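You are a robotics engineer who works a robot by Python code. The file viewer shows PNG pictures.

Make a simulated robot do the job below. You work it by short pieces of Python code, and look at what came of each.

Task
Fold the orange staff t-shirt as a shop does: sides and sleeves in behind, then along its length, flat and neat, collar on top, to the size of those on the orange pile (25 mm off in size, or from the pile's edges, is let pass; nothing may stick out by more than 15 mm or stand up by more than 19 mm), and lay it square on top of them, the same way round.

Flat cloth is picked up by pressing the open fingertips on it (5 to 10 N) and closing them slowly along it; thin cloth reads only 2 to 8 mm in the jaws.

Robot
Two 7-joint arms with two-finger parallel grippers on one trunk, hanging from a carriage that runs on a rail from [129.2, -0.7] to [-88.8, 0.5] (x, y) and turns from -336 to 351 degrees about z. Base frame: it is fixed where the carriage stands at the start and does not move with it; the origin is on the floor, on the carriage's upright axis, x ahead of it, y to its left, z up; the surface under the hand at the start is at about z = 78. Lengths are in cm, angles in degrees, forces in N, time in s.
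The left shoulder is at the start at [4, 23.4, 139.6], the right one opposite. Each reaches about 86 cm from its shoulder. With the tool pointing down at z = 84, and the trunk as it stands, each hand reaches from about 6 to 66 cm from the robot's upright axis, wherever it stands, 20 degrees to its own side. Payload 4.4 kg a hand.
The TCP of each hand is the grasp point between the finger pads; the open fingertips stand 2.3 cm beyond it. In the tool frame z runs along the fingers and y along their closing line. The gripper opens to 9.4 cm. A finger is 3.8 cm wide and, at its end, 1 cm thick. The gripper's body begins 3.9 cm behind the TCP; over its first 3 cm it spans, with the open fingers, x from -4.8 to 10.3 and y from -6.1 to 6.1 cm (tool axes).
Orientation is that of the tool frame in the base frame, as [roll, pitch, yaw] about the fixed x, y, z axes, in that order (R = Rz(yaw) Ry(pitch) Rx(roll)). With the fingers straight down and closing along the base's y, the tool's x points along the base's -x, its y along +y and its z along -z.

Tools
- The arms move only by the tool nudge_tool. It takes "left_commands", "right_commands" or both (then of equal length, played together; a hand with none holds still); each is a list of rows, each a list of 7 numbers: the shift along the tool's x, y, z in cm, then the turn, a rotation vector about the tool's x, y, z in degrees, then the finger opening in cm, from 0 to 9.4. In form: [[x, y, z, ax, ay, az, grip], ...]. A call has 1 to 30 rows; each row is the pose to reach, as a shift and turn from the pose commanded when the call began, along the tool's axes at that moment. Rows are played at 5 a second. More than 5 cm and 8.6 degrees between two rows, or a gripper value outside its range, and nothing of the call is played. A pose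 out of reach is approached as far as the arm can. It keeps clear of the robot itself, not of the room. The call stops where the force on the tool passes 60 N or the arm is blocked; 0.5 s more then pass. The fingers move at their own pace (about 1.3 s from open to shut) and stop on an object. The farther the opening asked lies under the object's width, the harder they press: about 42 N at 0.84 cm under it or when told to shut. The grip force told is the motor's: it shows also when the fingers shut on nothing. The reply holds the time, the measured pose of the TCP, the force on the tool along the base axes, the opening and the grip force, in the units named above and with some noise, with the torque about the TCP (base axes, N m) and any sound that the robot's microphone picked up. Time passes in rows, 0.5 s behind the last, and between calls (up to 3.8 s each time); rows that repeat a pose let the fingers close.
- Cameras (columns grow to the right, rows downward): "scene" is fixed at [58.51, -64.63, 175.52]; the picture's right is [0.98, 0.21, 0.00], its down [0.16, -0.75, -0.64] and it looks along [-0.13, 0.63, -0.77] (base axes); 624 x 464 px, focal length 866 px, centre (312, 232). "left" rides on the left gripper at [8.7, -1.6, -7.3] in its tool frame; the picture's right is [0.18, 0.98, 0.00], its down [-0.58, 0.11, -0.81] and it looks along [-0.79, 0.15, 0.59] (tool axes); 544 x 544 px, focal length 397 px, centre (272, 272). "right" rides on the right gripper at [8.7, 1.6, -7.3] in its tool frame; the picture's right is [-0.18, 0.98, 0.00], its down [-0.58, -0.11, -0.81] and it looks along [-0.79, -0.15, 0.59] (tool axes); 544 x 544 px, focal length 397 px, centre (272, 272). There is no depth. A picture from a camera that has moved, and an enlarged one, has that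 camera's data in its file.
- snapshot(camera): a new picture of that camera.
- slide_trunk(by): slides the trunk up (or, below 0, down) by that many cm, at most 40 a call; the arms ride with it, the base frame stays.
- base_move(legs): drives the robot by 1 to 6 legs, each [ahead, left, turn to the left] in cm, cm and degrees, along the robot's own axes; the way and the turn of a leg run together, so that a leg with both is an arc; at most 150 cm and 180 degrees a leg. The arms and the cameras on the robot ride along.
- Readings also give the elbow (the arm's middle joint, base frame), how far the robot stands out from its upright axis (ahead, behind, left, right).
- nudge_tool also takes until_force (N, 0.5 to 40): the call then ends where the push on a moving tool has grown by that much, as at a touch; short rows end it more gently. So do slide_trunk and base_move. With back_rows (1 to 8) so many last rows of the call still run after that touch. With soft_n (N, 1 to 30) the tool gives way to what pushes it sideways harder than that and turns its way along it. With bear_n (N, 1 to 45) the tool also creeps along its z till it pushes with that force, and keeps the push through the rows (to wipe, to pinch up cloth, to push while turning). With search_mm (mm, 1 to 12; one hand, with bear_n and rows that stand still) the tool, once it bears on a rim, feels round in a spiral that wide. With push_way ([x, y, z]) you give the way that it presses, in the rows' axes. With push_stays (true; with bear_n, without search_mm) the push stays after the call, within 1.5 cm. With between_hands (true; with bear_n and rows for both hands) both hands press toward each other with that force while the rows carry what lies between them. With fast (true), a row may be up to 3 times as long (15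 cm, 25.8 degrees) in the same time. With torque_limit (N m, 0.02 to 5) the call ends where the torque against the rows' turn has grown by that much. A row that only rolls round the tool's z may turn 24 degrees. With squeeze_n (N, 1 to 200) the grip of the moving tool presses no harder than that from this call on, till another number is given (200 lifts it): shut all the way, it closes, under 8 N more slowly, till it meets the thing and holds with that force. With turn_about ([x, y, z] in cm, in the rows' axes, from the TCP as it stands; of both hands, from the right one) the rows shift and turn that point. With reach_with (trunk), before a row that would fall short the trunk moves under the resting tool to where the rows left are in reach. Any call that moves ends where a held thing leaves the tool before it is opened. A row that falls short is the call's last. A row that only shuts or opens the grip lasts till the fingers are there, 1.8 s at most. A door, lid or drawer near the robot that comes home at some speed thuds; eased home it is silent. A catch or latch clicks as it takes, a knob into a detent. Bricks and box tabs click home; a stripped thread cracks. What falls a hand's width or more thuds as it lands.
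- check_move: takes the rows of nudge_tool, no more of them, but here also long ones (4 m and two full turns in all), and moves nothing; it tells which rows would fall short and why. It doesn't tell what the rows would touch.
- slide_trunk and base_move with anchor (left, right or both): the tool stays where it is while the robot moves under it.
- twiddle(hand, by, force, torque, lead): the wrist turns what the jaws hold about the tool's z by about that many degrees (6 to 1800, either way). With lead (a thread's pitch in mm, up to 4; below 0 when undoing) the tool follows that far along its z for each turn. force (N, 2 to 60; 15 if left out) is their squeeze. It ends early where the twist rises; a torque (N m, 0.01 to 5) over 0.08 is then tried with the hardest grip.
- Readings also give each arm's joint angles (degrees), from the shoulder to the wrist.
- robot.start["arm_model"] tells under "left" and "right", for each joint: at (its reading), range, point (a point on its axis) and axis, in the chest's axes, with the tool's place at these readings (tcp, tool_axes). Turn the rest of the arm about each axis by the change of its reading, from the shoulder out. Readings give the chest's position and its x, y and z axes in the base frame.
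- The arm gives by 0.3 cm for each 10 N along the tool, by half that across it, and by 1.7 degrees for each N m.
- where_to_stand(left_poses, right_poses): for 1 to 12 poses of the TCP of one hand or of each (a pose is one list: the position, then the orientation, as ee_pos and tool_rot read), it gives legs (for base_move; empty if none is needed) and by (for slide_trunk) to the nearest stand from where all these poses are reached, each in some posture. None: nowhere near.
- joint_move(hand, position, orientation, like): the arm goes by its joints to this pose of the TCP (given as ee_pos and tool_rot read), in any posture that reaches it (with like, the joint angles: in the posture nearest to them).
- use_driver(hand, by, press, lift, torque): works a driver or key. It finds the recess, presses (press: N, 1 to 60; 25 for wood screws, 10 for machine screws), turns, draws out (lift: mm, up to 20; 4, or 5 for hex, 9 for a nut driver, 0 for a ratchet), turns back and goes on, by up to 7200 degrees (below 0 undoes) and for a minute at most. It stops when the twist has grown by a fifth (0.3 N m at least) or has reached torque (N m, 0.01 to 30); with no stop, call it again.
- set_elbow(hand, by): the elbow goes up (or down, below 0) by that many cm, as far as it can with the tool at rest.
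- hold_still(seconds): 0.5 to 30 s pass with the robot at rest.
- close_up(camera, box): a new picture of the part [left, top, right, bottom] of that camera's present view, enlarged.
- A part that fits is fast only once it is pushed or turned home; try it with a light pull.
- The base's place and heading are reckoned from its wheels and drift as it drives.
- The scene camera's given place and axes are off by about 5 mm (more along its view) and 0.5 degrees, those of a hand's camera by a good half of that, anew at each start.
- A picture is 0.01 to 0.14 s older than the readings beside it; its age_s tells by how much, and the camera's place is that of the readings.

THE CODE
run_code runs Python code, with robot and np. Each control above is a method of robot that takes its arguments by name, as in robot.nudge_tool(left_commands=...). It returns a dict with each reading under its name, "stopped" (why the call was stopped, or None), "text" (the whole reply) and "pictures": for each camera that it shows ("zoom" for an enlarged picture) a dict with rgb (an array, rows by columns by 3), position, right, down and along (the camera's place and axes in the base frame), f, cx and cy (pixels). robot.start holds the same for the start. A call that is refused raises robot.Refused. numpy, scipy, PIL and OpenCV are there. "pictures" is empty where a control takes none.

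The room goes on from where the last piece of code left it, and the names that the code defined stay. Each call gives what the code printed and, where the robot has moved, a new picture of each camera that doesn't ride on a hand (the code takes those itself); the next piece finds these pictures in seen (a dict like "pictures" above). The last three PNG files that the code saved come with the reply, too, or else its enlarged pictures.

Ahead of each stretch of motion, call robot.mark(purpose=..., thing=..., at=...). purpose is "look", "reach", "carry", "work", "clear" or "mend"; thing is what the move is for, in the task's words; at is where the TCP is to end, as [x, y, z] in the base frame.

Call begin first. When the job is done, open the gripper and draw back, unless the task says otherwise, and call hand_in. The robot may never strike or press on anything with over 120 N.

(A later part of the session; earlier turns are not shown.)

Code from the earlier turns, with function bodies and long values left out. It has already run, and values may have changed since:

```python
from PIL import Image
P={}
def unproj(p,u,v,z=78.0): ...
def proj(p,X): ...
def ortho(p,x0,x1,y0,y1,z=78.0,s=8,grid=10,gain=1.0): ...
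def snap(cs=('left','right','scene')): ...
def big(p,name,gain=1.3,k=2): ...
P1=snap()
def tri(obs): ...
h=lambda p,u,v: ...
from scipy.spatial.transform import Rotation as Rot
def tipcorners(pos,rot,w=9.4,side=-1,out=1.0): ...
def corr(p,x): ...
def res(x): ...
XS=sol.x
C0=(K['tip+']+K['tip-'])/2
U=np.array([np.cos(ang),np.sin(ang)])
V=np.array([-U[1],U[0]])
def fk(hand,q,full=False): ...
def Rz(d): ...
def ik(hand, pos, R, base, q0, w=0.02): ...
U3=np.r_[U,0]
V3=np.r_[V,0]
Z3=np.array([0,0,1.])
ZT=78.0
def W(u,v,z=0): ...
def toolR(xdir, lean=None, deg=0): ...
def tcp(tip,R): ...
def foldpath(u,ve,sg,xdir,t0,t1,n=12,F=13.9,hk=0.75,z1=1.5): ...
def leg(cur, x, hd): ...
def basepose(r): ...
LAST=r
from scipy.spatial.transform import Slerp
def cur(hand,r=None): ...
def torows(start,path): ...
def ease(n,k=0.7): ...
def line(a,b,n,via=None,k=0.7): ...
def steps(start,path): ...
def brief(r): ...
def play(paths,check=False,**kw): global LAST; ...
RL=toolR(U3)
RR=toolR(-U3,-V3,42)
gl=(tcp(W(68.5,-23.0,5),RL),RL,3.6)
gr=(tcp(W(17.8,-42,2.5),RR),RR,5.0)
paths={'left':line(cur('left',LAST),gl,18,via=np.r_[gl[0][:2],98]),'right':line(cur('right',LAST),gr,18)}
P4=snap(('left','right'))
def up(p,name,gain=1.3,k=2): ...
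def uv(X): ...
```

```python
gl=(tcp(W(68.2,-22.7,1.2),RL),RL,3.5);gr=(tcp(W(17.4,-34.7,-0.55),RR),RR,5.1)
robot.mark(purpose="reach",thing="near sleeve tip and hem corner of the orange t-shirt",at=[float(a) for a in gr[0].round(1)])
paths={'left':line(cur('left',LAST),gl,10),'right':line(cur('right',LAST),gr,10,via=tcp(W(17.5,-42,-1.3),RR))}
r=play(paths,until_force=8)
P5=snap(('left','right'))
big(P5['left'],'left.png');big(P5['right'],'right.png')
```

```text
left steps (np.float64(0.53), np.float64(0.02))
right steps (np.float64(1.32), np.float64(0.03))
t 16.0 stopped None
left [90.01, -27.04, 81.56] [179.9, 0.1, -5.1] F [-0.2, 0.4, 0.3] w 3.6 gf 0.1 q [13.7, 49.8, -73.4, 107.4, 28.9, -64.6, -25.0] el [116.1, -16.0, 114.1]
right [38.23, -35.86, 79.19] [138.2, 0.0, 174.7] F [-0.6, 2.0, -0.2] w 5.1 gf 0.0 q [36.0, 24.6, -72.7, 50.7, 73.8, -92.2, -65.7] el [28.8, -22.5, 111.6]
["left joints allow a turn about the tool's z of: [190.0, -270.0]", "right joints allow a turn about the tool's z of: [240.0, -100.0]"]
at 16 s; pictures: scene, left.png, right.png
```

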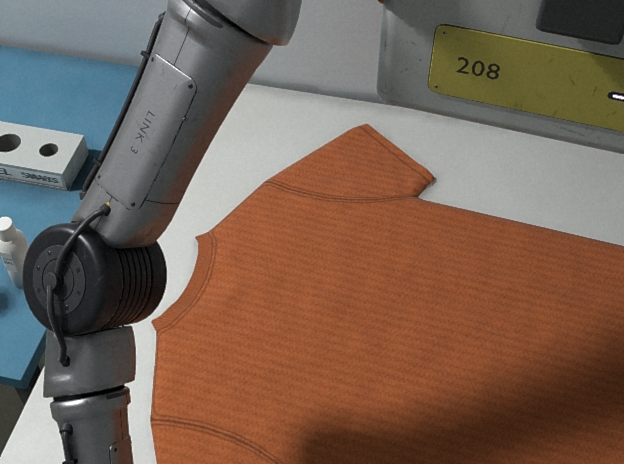

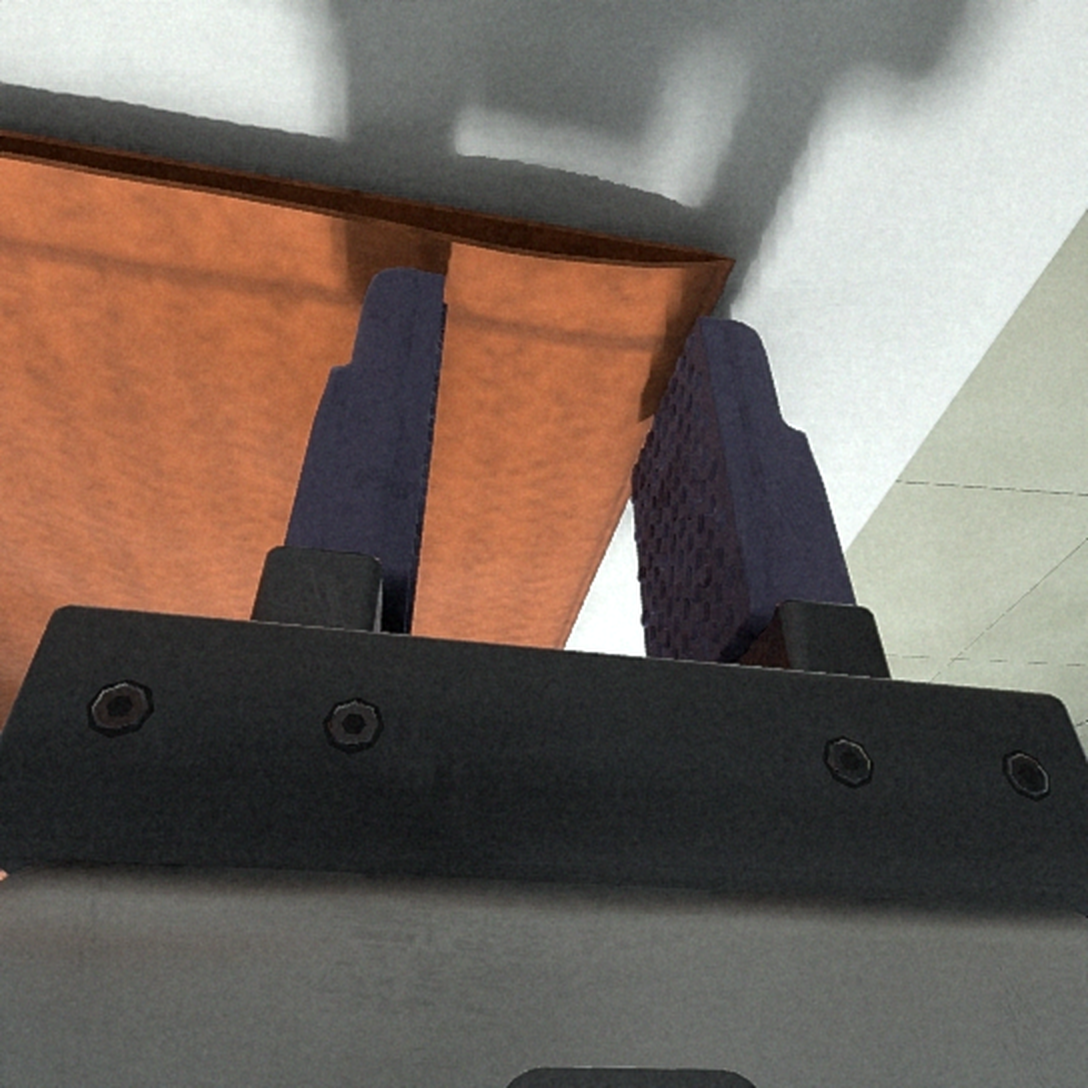

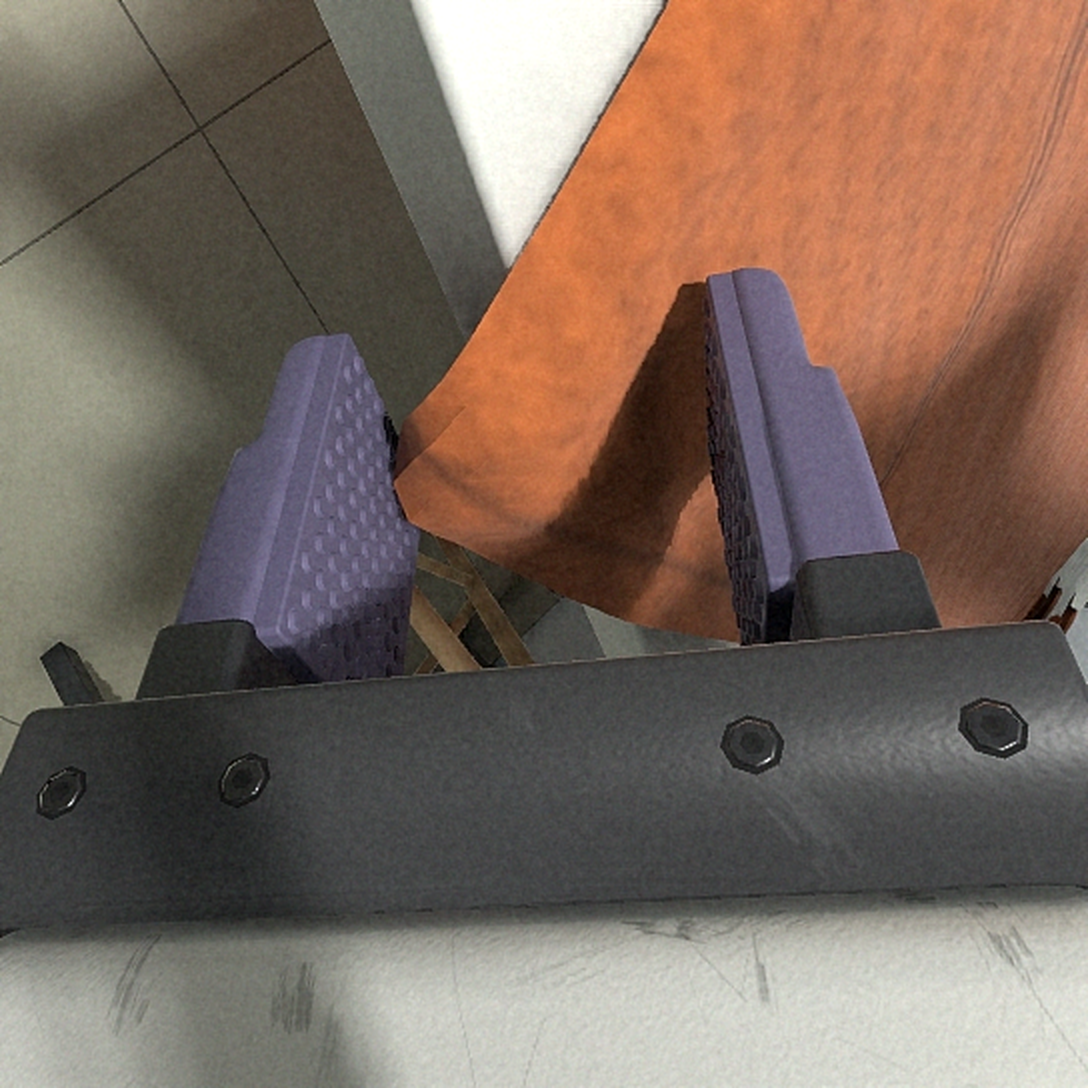

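```python
for z in(77.5,78,78.5): print(z,[unproj(P5['right'],u/2,v/2,z)[:2].round(2) for u,v in[(412,0),(507,268)]])
print('corner',tri([h(P4['left'],679,152),h(P5['left'],733,259)]))
robot.mark(purpose="reach",thing="near sleeve tip of the orange t-shirt",at=[float(a) for a in tcp(W(17.6,-35.4,0.3),RR).round(1)])
st=cur('right',LAST);g=(tcp(W(17.6,-35.4,0.3),RR),RR,0.0)
pa=line(st,g,8,k=0.0);pa+=[pa[-1]]*2
r=play({'right':pa})
st=cur('left',LAST)
robot.mark(purpose="reach",thing="near hem corner of the orange t-shirt",at=[float(a) for a in tcp(W(68.2,-22.7,0.2),RL).round(1)])
r=play({'left':[(st[0],st[1],3.5)]*7},bear_n=7)
P6=snap(('left','right'))
big(P6['left'],'left.png');big(P6['right'],'right.png')
```

```text
77.5 [array([ 32.53, -34.25]), array([ 35.93, -34.27])]
78 [array([ 32.33, -34.52]), array([ 35.52, -34.54])]
78.5 [array([ 32.12, -34.79]), array([ 35.11, -34.81])]
corner (array([ 91.99, -29.76,  78.19]), [0.02, 0.02])
right steps (np.float64(0.14), np.float64(0.03))
t 18.2 stopped None
left [90.0, -27.05, 81.56] [179.9, 0.1, -5.1] F [-0.2, 0.4, 0.1] w 3.6 gf 0.1 q [13.7, 49.8, -73.4, 107.4, 28.9, -64.6, -25.0] el [116.1, -16.0, 114.1]
right [38.32, -36.69, 80.06] [137.5, -0.1, 174.7] F [-0.8, 2.5, 1.4] w 0.33 gf 35.0 q [37.0, 24.2, -72.4, 50.3, 74.2, -93.8, -65.8] el [29.0, -23.0, 111.9]
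["right joints allow a turn about the tool's z of: [240.0, -100.0]"]
left steps (np.float64(0.0), np.float64(0.0))
t 20.2 stopped None
left [90.01, -27.03, 80.58] [-179.9, -0.4, -5.1] F [-1.3, -0.2, 3.7] w 3.5 gf 0.0 q [13.6, 48.7, -73.7, 105.4, 28.6, -64.1, -25.3] el [115.6, -16.0, 113.6]
right [38.32, -36.69, 80.05] [137.5, -0.1, 174.7] F [-0.7, 2.4, 1.2] w 0.33 gf 34.4 q [37.0, 24.2, -72.4, 50.2, 74.2, -93.8, -65.8] el [29.0, -23.0, 111.9]
["left joints allow a turn about the tool's z of: [190.0, -270.0]"]
at 20 s; pictures: scene, left.png, right.png
```

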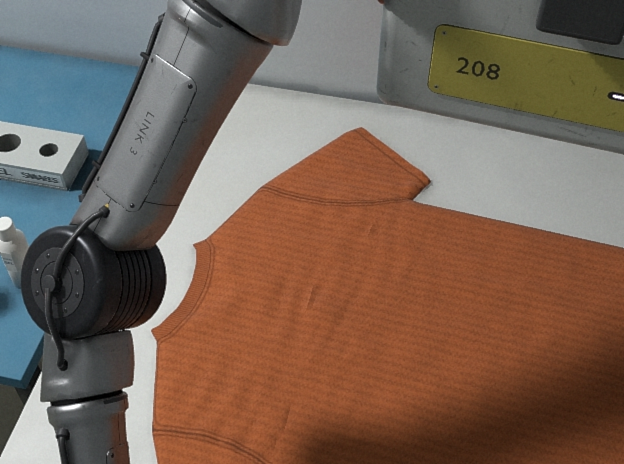

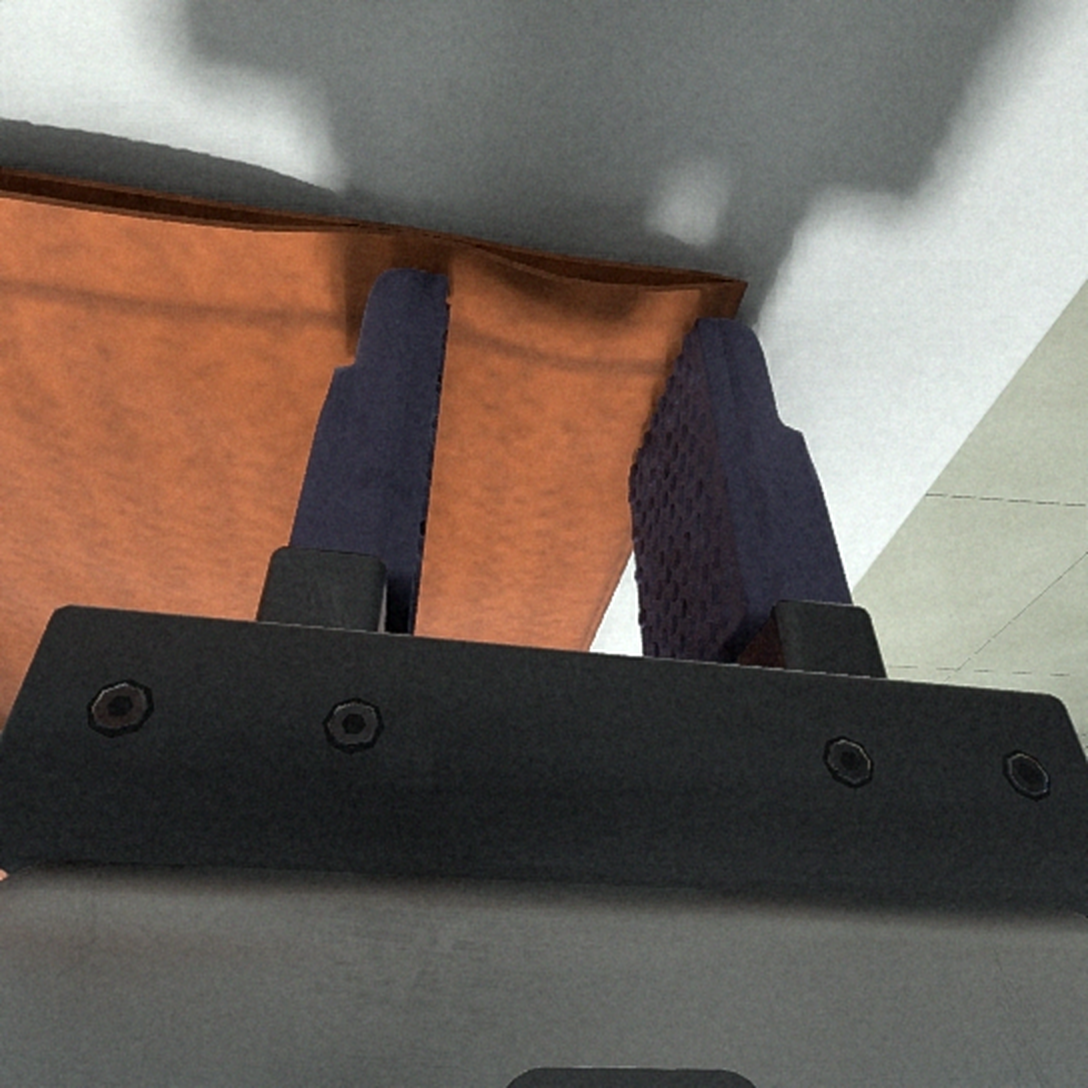

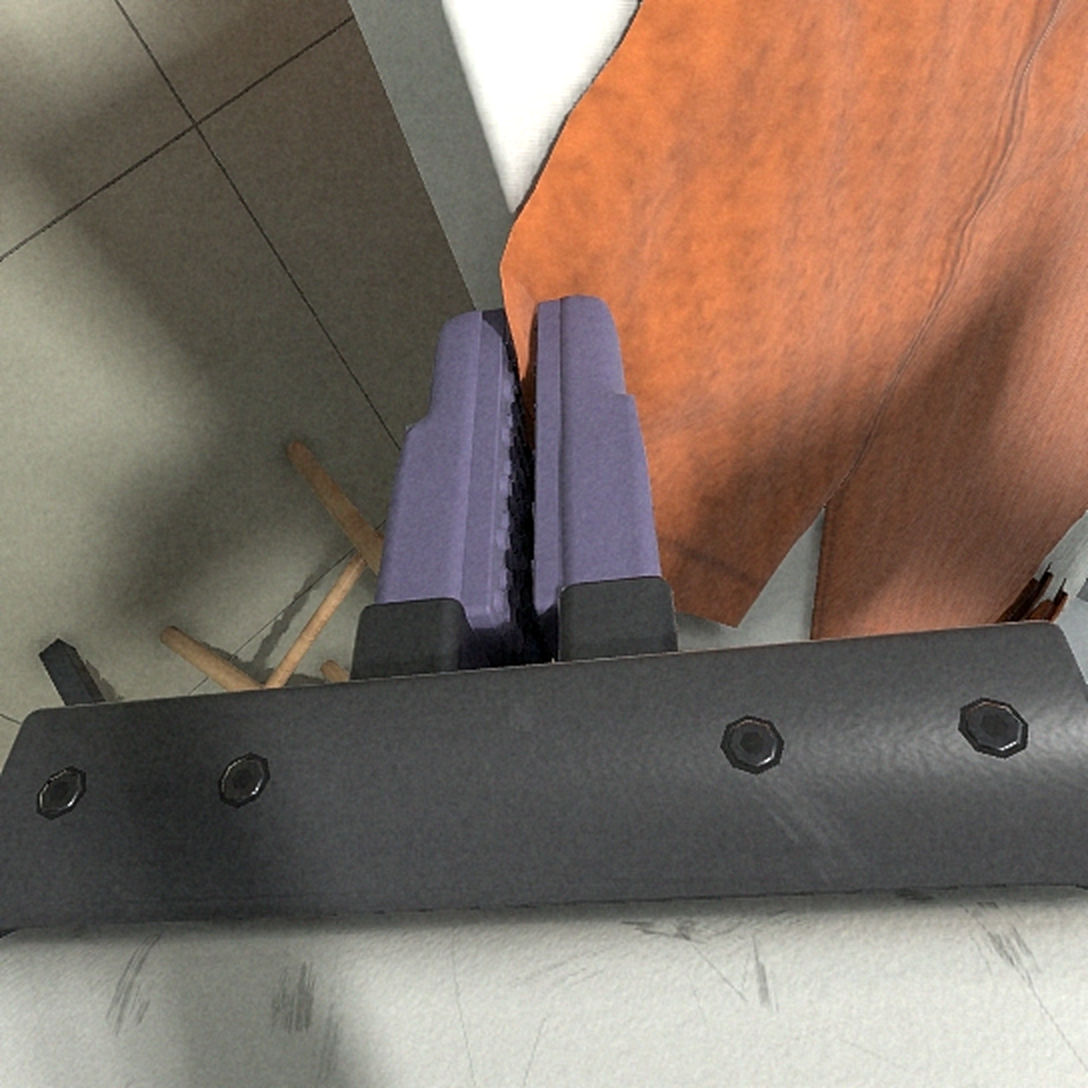

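```python
r=robot.snapshot(camera='left');print(r['text'][:400])
def pinch(st,inward,w0,n=10,hold=2,tail=3,share=0.5):
    out=[(st[0],st[1],w0)]*hold
    ws=list(np.linspace(w0,0,n+1)[1:])+[0]*tail;prev=w0
    for w in ws:
        out.append((st[0]+inward*share*(w0-max(prev,0.45)),st[1],w));prev=w
    return out
st=cur('left',LAST);st=(st[0],RL,st[2])
robot.mark(purpose="reach",thing="near hem corner of the orange t-shirt",at=[float(a) for a in (st[0]+V3*1.5).round(1)])
r=play({'left':pinch(st,V3,3.5,n=9)},bear_n=7)
P7=snap(('left','scene'))
big(P7['left'],'left.png')
ortho(corr(P7['scene'],XS),15,90,-30,50,z=78.3,s=12,gain=1.2).save('o_scene.png')
```

```text
taken
left steps (np.float64(0.19), np.float64(0.43))
t 23.6 stopped None
left [90.1, -25.7, 80.57] [179.9, 0.2, -5.6] F [-1.4, -1.3, 6.3] w 0.42 gf 42.5 q [12.1, 49.5, -74.0, 106.7, 27.0, -63.3, -24.6] el [116.0, -15.2, 113.8]
right [38.33, -36.75, 80.06] [137.6, -0.1, 174.7] F [-0.6, 2.7, 0.8] w 0.33 gf 34.3 q [37.0, 24.2, -72.4, 50.3, 74.2, -93.8, -65.8] el [29.0, -23.0, 111.9]
["left joints allow a turn about the tool's z of: [200.0, -270.0]"]
at 24 s; pictures: scene, left.png, o_scene.png
```

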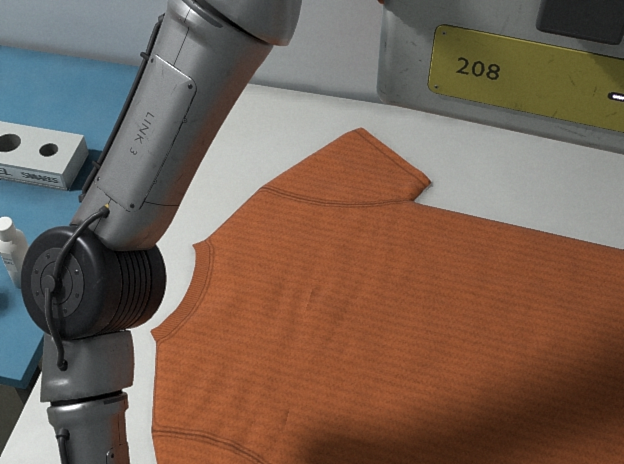

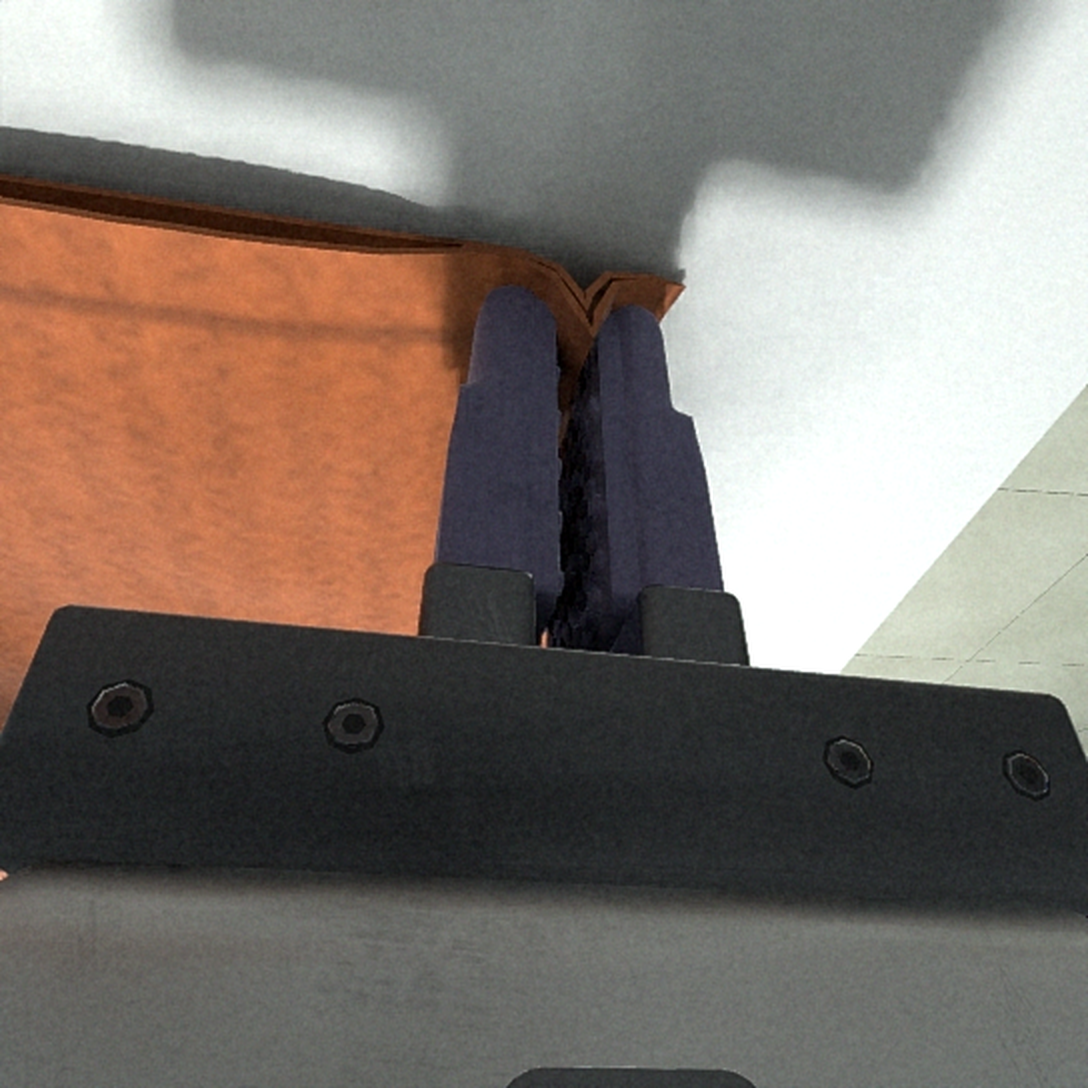

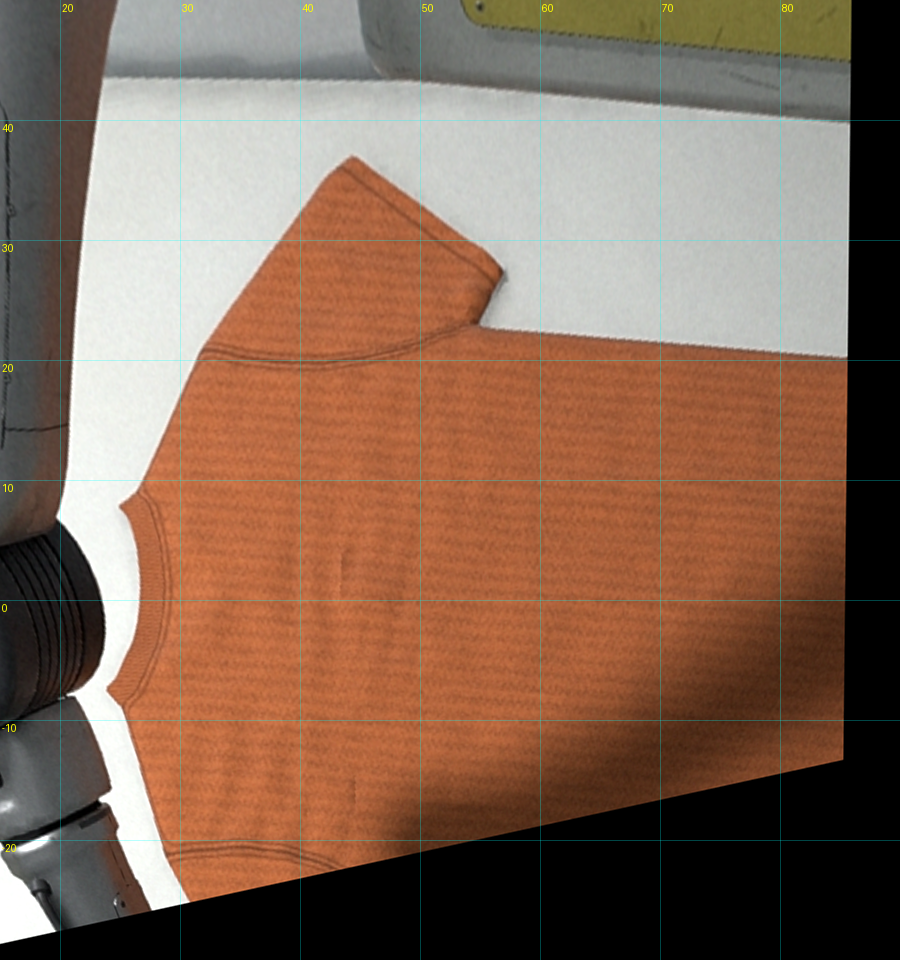

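```python
def setframe(c0,deg):
    global C0,U,V,U3,V3
    C0=np.array(c0,float);a=np.radians(deg);U=np.array([np.cos(a),np.sin(a)]);V=np.array([-U[1],U[0]]);U3=np.r_[U,0];V3=np.r_[V,0]
setframe((24.35,0.2),-4.65)
def tipof(st): return st[0]+2.3*st[1][:,2]
sl,sr=cur('left',LAST),cur('right',LAST)
print(uv(tipof(sl)),tipof(sl)[2],uv(tipof(sr)),tipof(sr)[2])
def arc(st,sg,xdir,t0,t1,ss,F,hk,z1,pw=1.0):
    tp=tipof(st);u,v=uv(tp);Rr=abs(v)-F;z0=tp[2]-ZT;out=[]
    for s in ss:
        th=np.pi*s
        R=toolR(xdir,-sg*V3,t0+(t1-t0)*s**pw)
        out.append((tcp(W(u,sg*(F+Rr*np.cos(th)),z0+hk*Rr*np.sin(th)+(z1-z0)*s),R),R,0.0))
    return out
ss=ease(24,0.6)*0.86
A0=(sl,sr)
paths={'left':arc(sl,-1,U3,0,42,ss,14.1,0.72,1.9,1.6),'right':arc(sr,-1,-U3,-42,45,ss,14.1,0.72,1.7)}
r=play(paths,check=True)
if 'every row' in r['text']:
    robot.mark(purpose="work",thing="fold the near side and sleeve of the orange t-shirt in",at=[float(a) for a in paths['right'][-1][0].round(1)])
    r=play(paths)
    P8=snap()
    up(P8['left'],'left.png');up(P8['right'],'right.png')
    ortho(corr(P8['scene'],XS),15,90,-30,50,z=78.3,s=12,gain=1.2).save('o_scene.png')
```

```text
[ 67.63 -20.49] 78.27001751546517 [ 16.94 -34.14] 78.36155530344296
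left steps (np.float64(1.04), np.float64(2.19))
right steps (np.float64(3.18), np.float64(4.18))
every row is in reach
left steps (np.float64(1.04), np.float64(2.19))
right steps (np.float64(3.18), np.float64(4.18))
t 28.9 stopped None
left [91.18, -12.12, 83.37] [147.4, 0.0, -4.6] F [-2.3, 1.1, -2.3] w 0.42 gf 42.4 q [-15.9, 53.3, -75.2, 115.8, -41.5, -62.8, 11.9] el [118.9, -3.0, 115.5]
right [41.51, 4.17, 87.52] [-147.1, 0.2, 175.6] F [1.7, -1.5, -1.3] w 0.31 gf 34.5 q [-21.7, 57.3, -89.5, 118.6, -58.0, -73.0, 23.3] el [14.6, 8.9, 118.3]
["left joints allow a turn about the tool's z of: [220.0, -290.0]", "right joints allow a turn about the tool's z of: [170.0, -210.0]"]
at 29 s; pictures: scene, left.png, right.png, o_scene.png
```

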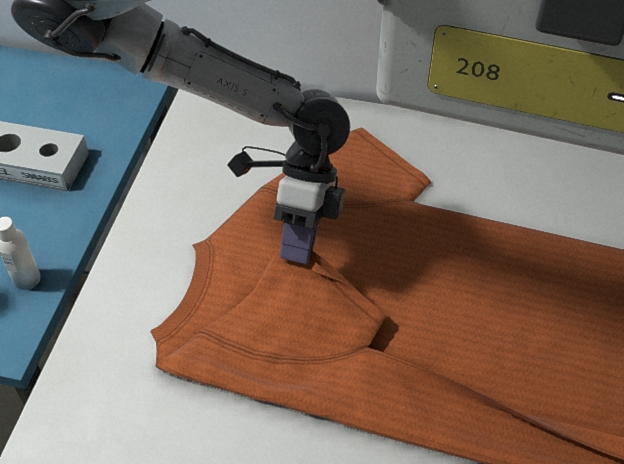

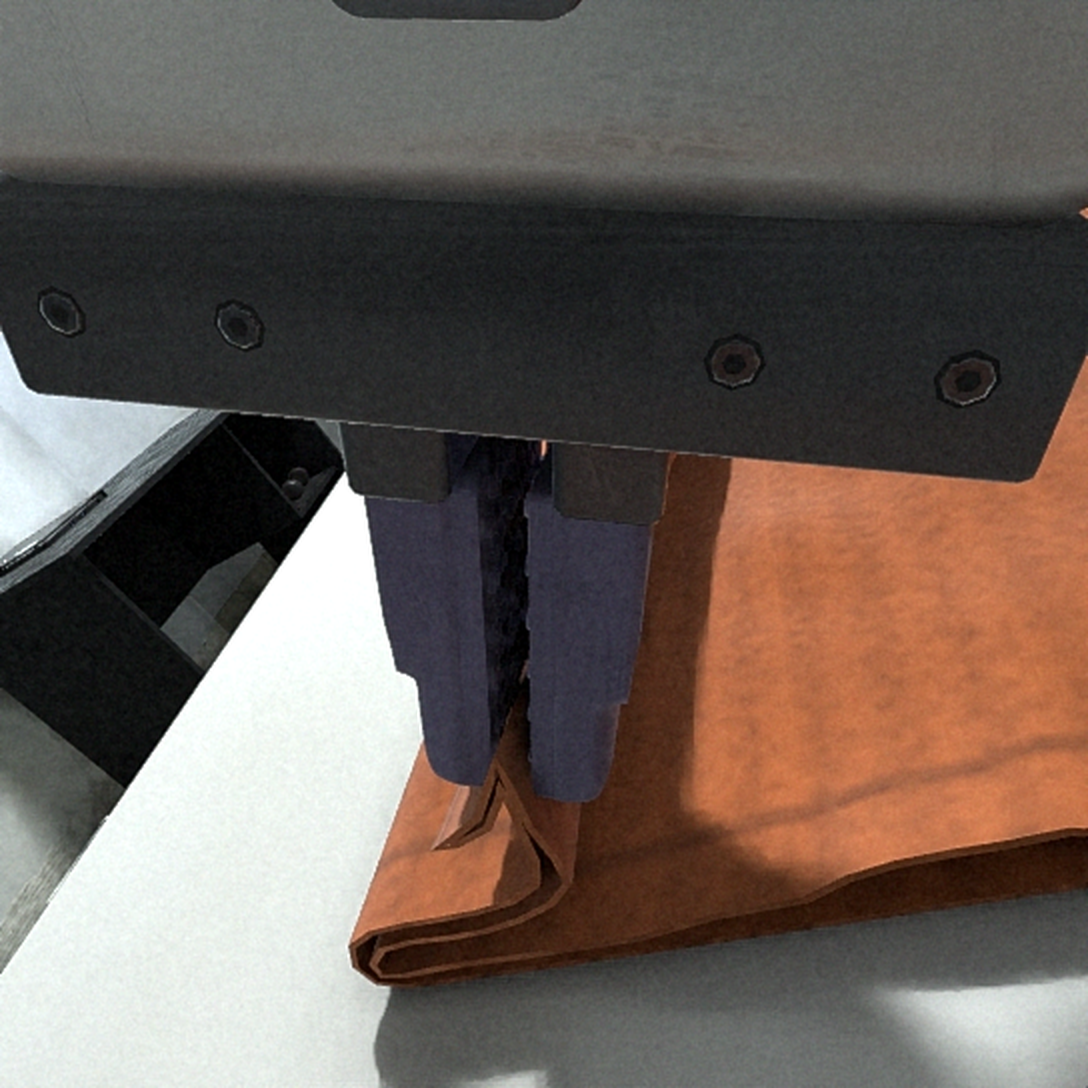

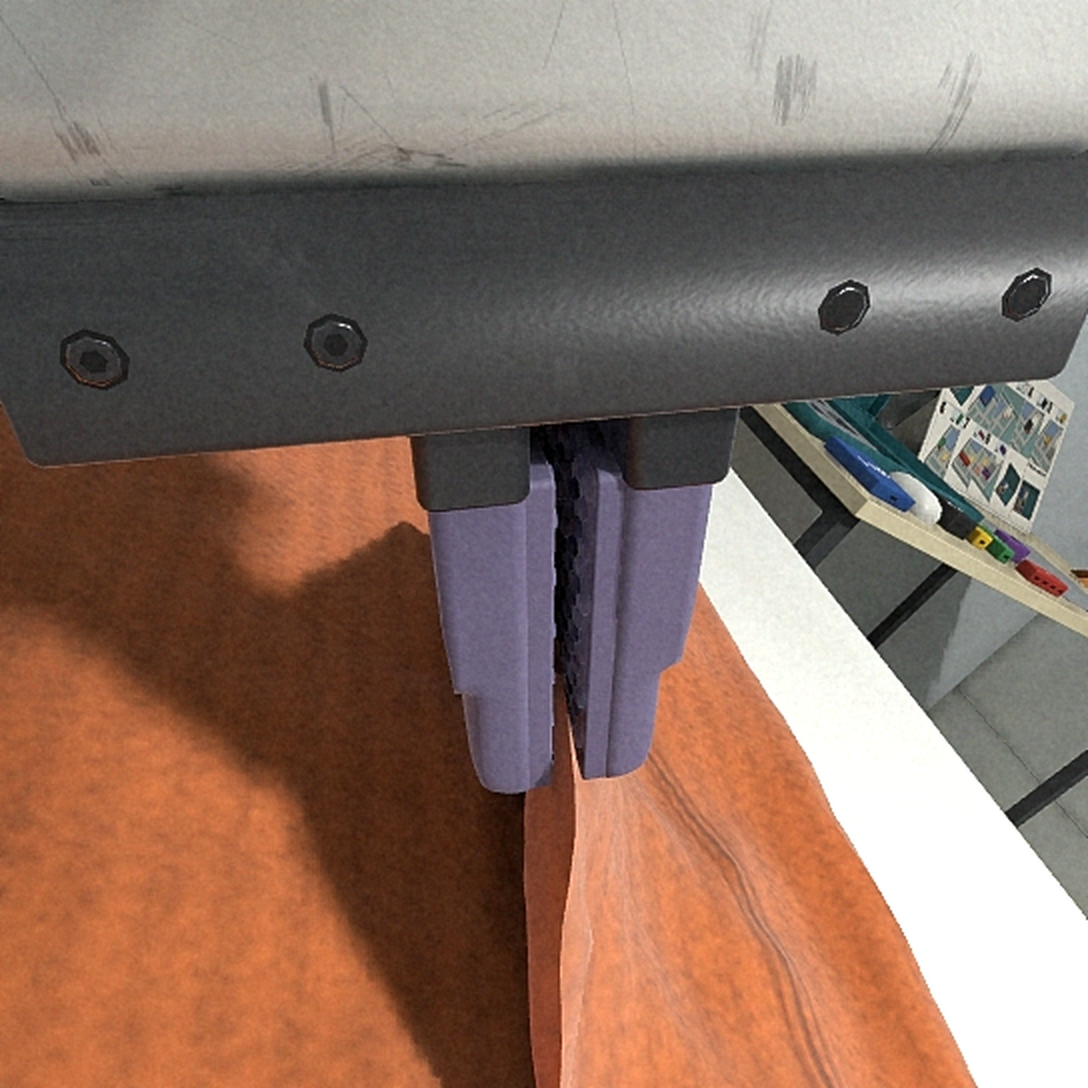

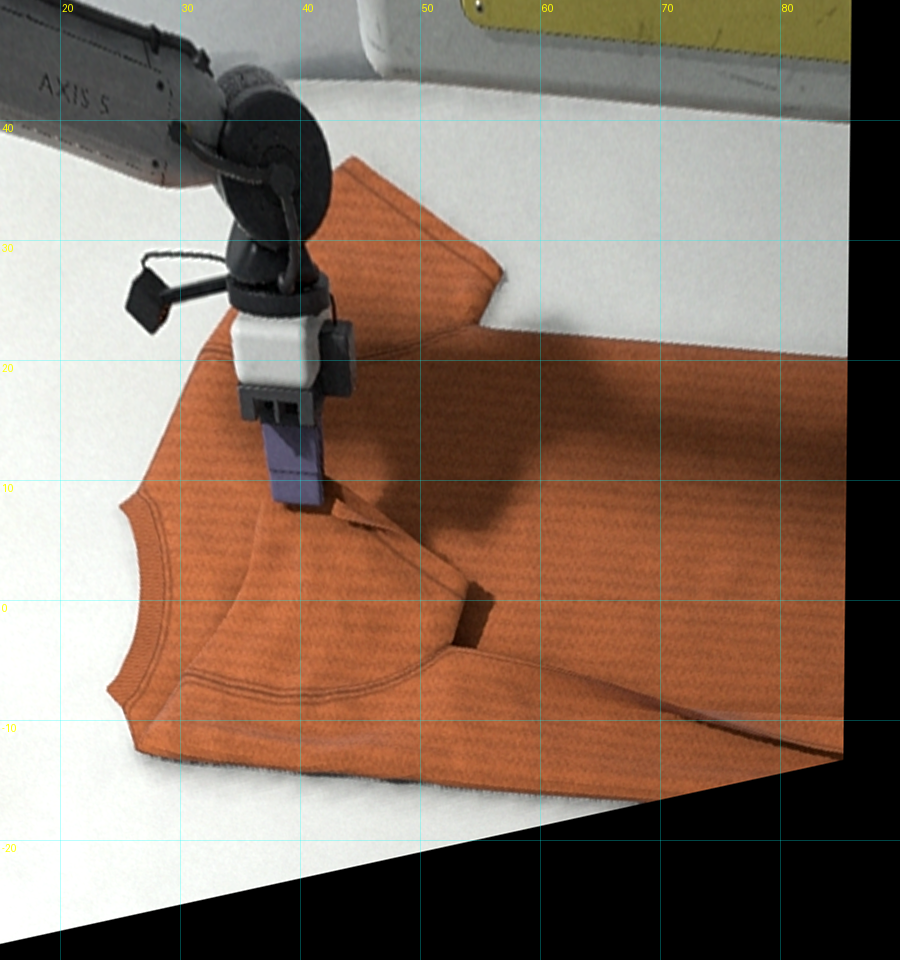

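```python
def ray(p,u,v):
    d=np.array(p['along'])+np.array(p['right'])*(u-p['cx'])/p['f']+np.array(p['down'])*(v-p['cy'])/p['f'];return np.array(p['position'],float),d/np.linalg.norm(d)
def upx(a,b): return (1088-a)/2,(1088-b)/2
def onplane(p,px,n,X0):
    o,d=ray(p,*px);return o+d*((np.array(X0)-o)@n)/(d@n)
def uvz(X): return np.r_[uv(X),round(X[2]-ZT,2)]
p=P8['left']
for nm,a in[('bottom',(400,988)),('bottom2',(800,940))]: print(nm,uvz(unproj(p,*upx(*a),78.05)))
u0=uv(unproj(p,*upx(400,988),78.05))[0]
for nm,a in[('outer',(350,955)),('top',(372,930)),('bend',(571,885)),('ridge',(497,765)),('edge',(435,848))]: print(nm,uvz(onplane(p,upx(*a),U3,W(u0,0))))
for a in[(425,745),(385,850)]: print('side',uvz(unproj(p,*upx(*a),78.7)))
p=P8['right']
for a in[(700,585),(785,720),(900,925),(975,1085)]: print('R side',uvz(unproj(p,*upx(*a),78.9)))
q=corr(P8['scene'],XS)
for a in[(160,370),(200,382),(300,412),(400,442),(470,462)]: print('scene',uvz(unproj(q,*a,78.4)))
```

```text
bottom [ 7.010e+01 -1.288e+01  5.000e-02]
bottom2 [ 7.014e+01 -5.430e+00  5.000e-02]
outer [ 70.1  -13.09   1.24]
top [ 70.1  -12.08   1.81]
bend [70.1  -7.99  2.04]
ridge [70.1  -7.52  4.63]
edge [70.1  -9.49  3.4 ]
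side [ 64.68 -13.94   0.7 ]
side [ 67.5  -13.91   0.7 ]
R side [ 36.95 -14.15   0.9 ]
R side [ 28.28 -14.99   0.9 ]
R side [ 19.35 -14.99   0.9 ]
R side [ 14.61 -14.25   0.9 ]
scene [  3.76 -12.87   0.4 ]
scene [  9.33 -13.     0.4 ]
scene [ 22.79 -13.32   0.4 ]
scene [ 35.6  -13.62   0.4 ]
scene [ 44.19 -13.7    0.4 ]
at 29 s; pictures: none, as the robot has not moved
```

```python
sl,sr=cur('left',LAST),cur('right',LAST)
RL1=toolR(U3,V3,42);RR1=toolR(-U3,V3,45)
gl=(tcp(W(67.63,-7.9,1.9),RL1),RL1,0);gr=(tcp(W(16.94,5.9,1.8),RR1),RR1,0)
pl=line((sl[0],sl[1],0),gl,7);pr=line((sr[0],sr[1],0),gr,7,via=tcp(W(16.94,5.4,5),RR1))
gl2=(tcp(W(67.63,-7.3,2.4),RL1),RL1,2.6);gr2=(tcp(W(16.94,6.5,2.3),RR1),RR1,2.4)
pl+=line(gl,gl2,4,k=0);pr+=line(gr,gr2,4,k=0)
robot.mark(purpose="work",thing="lay the near side and sleeve down",at=[float(a) for a in gr[0].round(1)])
r=play({'left':pl,'right':pr})
P9=snap()
up(P9['left'],'left.png');up(P9['right'],'right.png')
ortho(corr(P9['scene'],XS),15,90,-30,50,z=78.3,s=12,gain=1.2).save('o_scene.png')
```

```text
left steps (np.float64(0.36), np.float64(1.87))
right steps (np.float64(1.29), np.float64(2.4))
t 31.9 stopped None
left [91.3, -11.04, 82.08] [137.8, 0.1, -4.6] F [-1.0, 2.5, -3.3] w 2.63 gf 0.0 q [-19.3, 50.3, -75.0, 108.9, -57.6, -63.4, 21.5] el [117.7, -1.0, 114.5]
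right [41.84, 6.93, 81.85] [-135.0, 0.1, 175.5] F [1.2, -1.4, -1.1] w 2.41 gf 0.0 q [-23.3, 48.0, -90.7, 98.3, -73.5, -76.6, 37.5] el [18.9, 10.9, 114.4]
["left joints allow a turn about the tool's z of: [220.0, -320.0]", "right joints allow a turn about the tool's z of: [130.0, -220.0]"]
at 32 s; pictures: scene, left.png, right.png, o_scene.png
```

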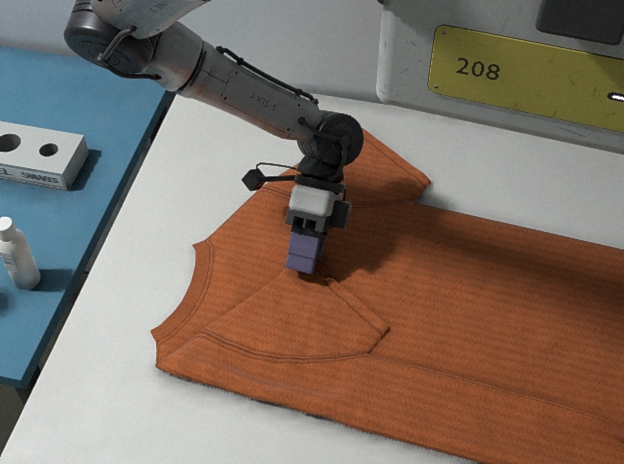

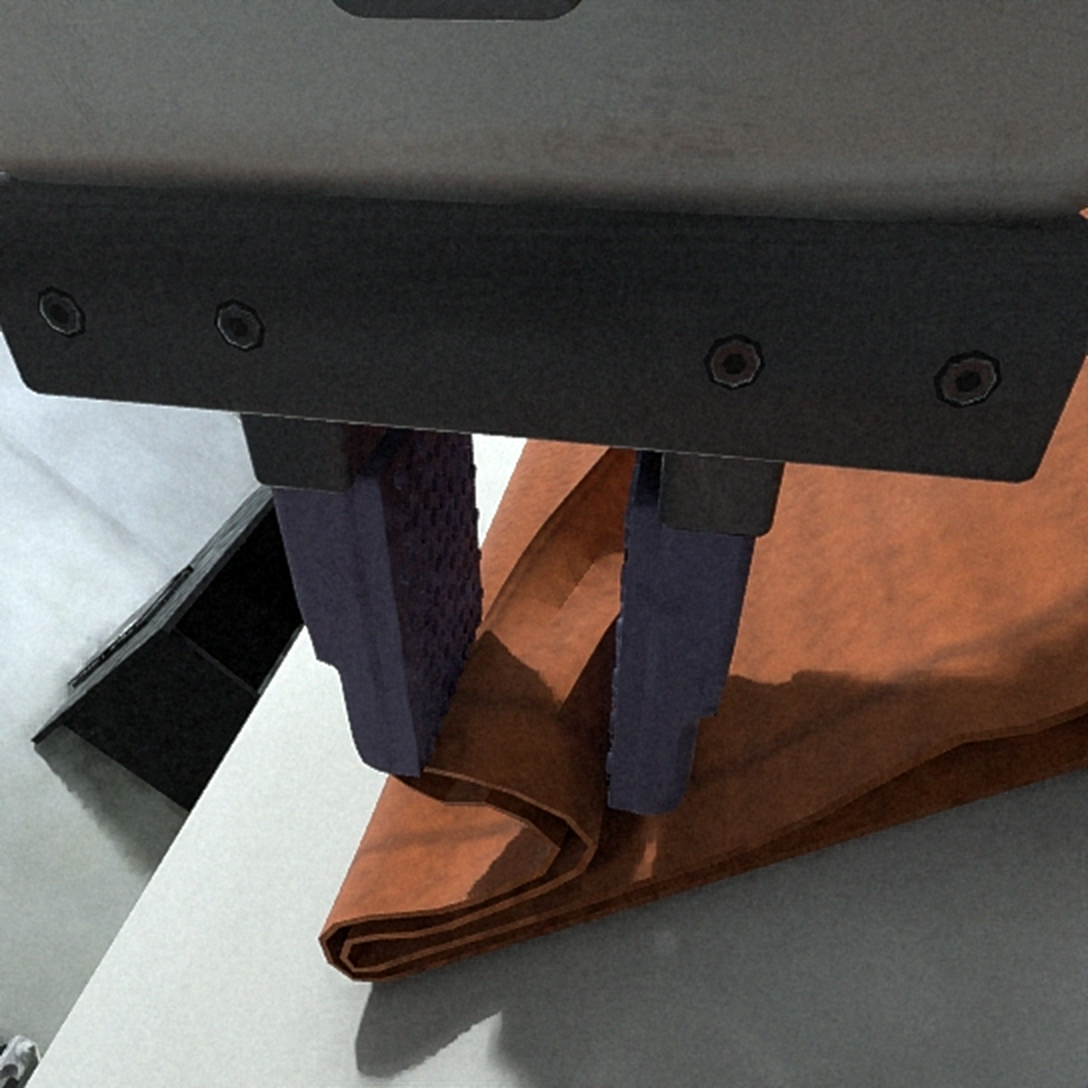

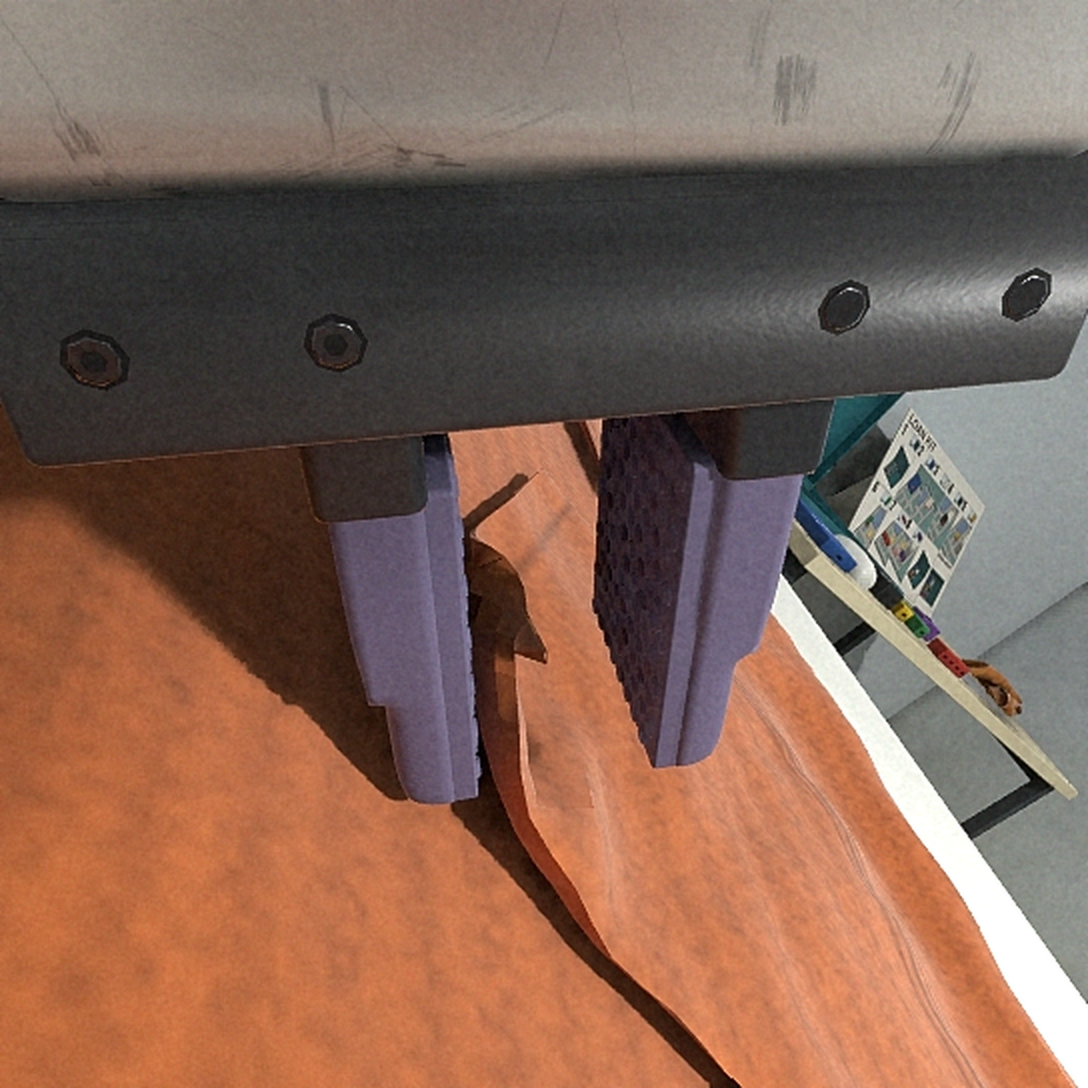

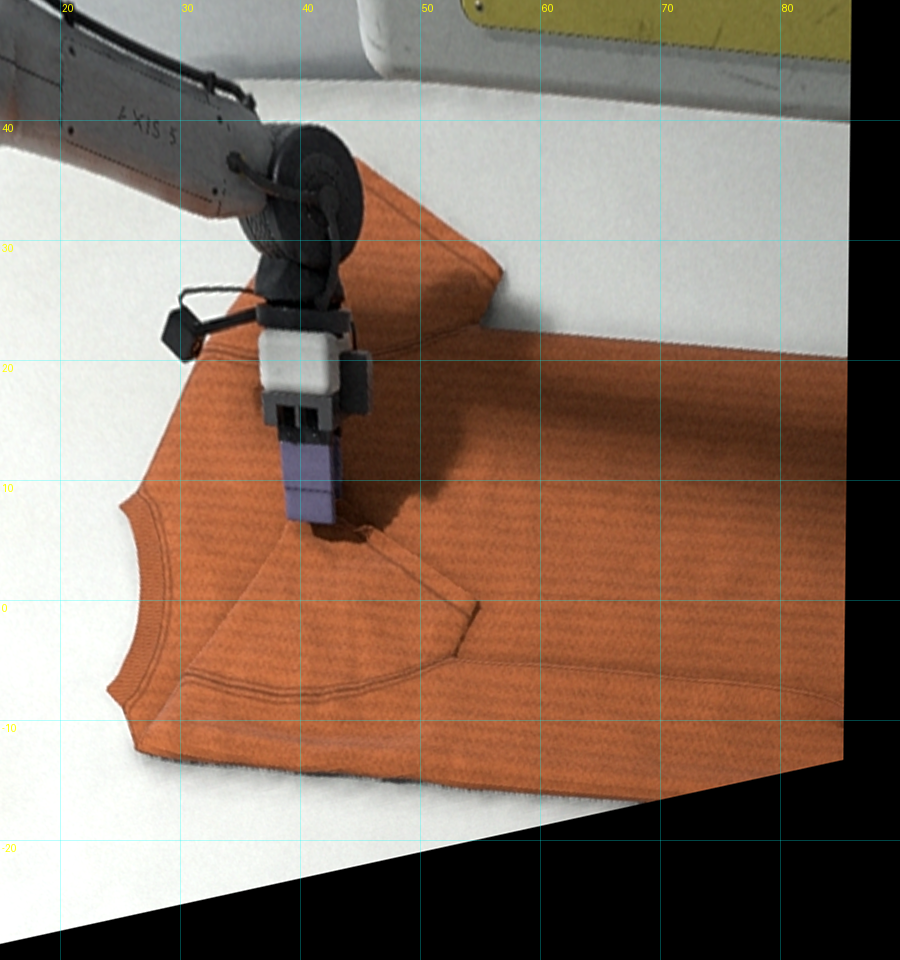

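```python
sl,sr=cur('left',LAST),cur('right',LAST)
RL2=toolR(U3,V3,28);RR2=toolR(-U3,V3,30)
gl=(tcp(W(67.63,-0.5,6.5),RL2),RL2,3.2);gr=(tcp(W(16.94,14,6.0),RR2),RR2,3.2)
robot.mark(purpose="clear",thing="near side and sleeve of the orange t-shirt",at=[float(a) for a in gr[0].round(1)])
r=play({'left':line(sl,gl,8,via=sl[0]+V3*2.0+Z3*2.6),'right':line(sr,gr,8,via=sr[0]+V3*4.5+Z3*0.6)})
P10=snap()
up(P10['left'],'left.png');up(P10['right'],'right.png')
ortho(corr(P10['scene'],XS),15,90,-30,50,z=78.3,s=12,gain=1.2).save('o_scene.png')
```

```text
left steps (np.float64(1.38), np.float64(2.43))
right steps (np.float64(1.41), np.float64(2.57))
t 34.0 stopped None
left [91.8, -4.76, 86.56] [152.1, 0.1, -4.5] F [-1.5, 2.0, -2.0] w 3.22 gf 0.0 q [-23.1, 56.0, -78.4, 121.6, -45.3, -67.7, 13.3] el [120.2, -0.5, 117.7]
right [42.5, 13.93, 86.07] [-150.0, -0.2, 175.2] F [1.1, -1.8, 0.8] w 3.11 gf 0.1 q [-28.3, 52.2, -94.1, 108.2, -64.6, -76.4, 31.2] el [17.1, 12.5, 117.3]
["left joints allow a turn about the tool's z of: [210.0, -210.0]", "right joints allow a turn about the tool's z of: [140.0, -220.0]"]
at 34 s; pictures: scene, left.png, right.png, o_scene.png
```

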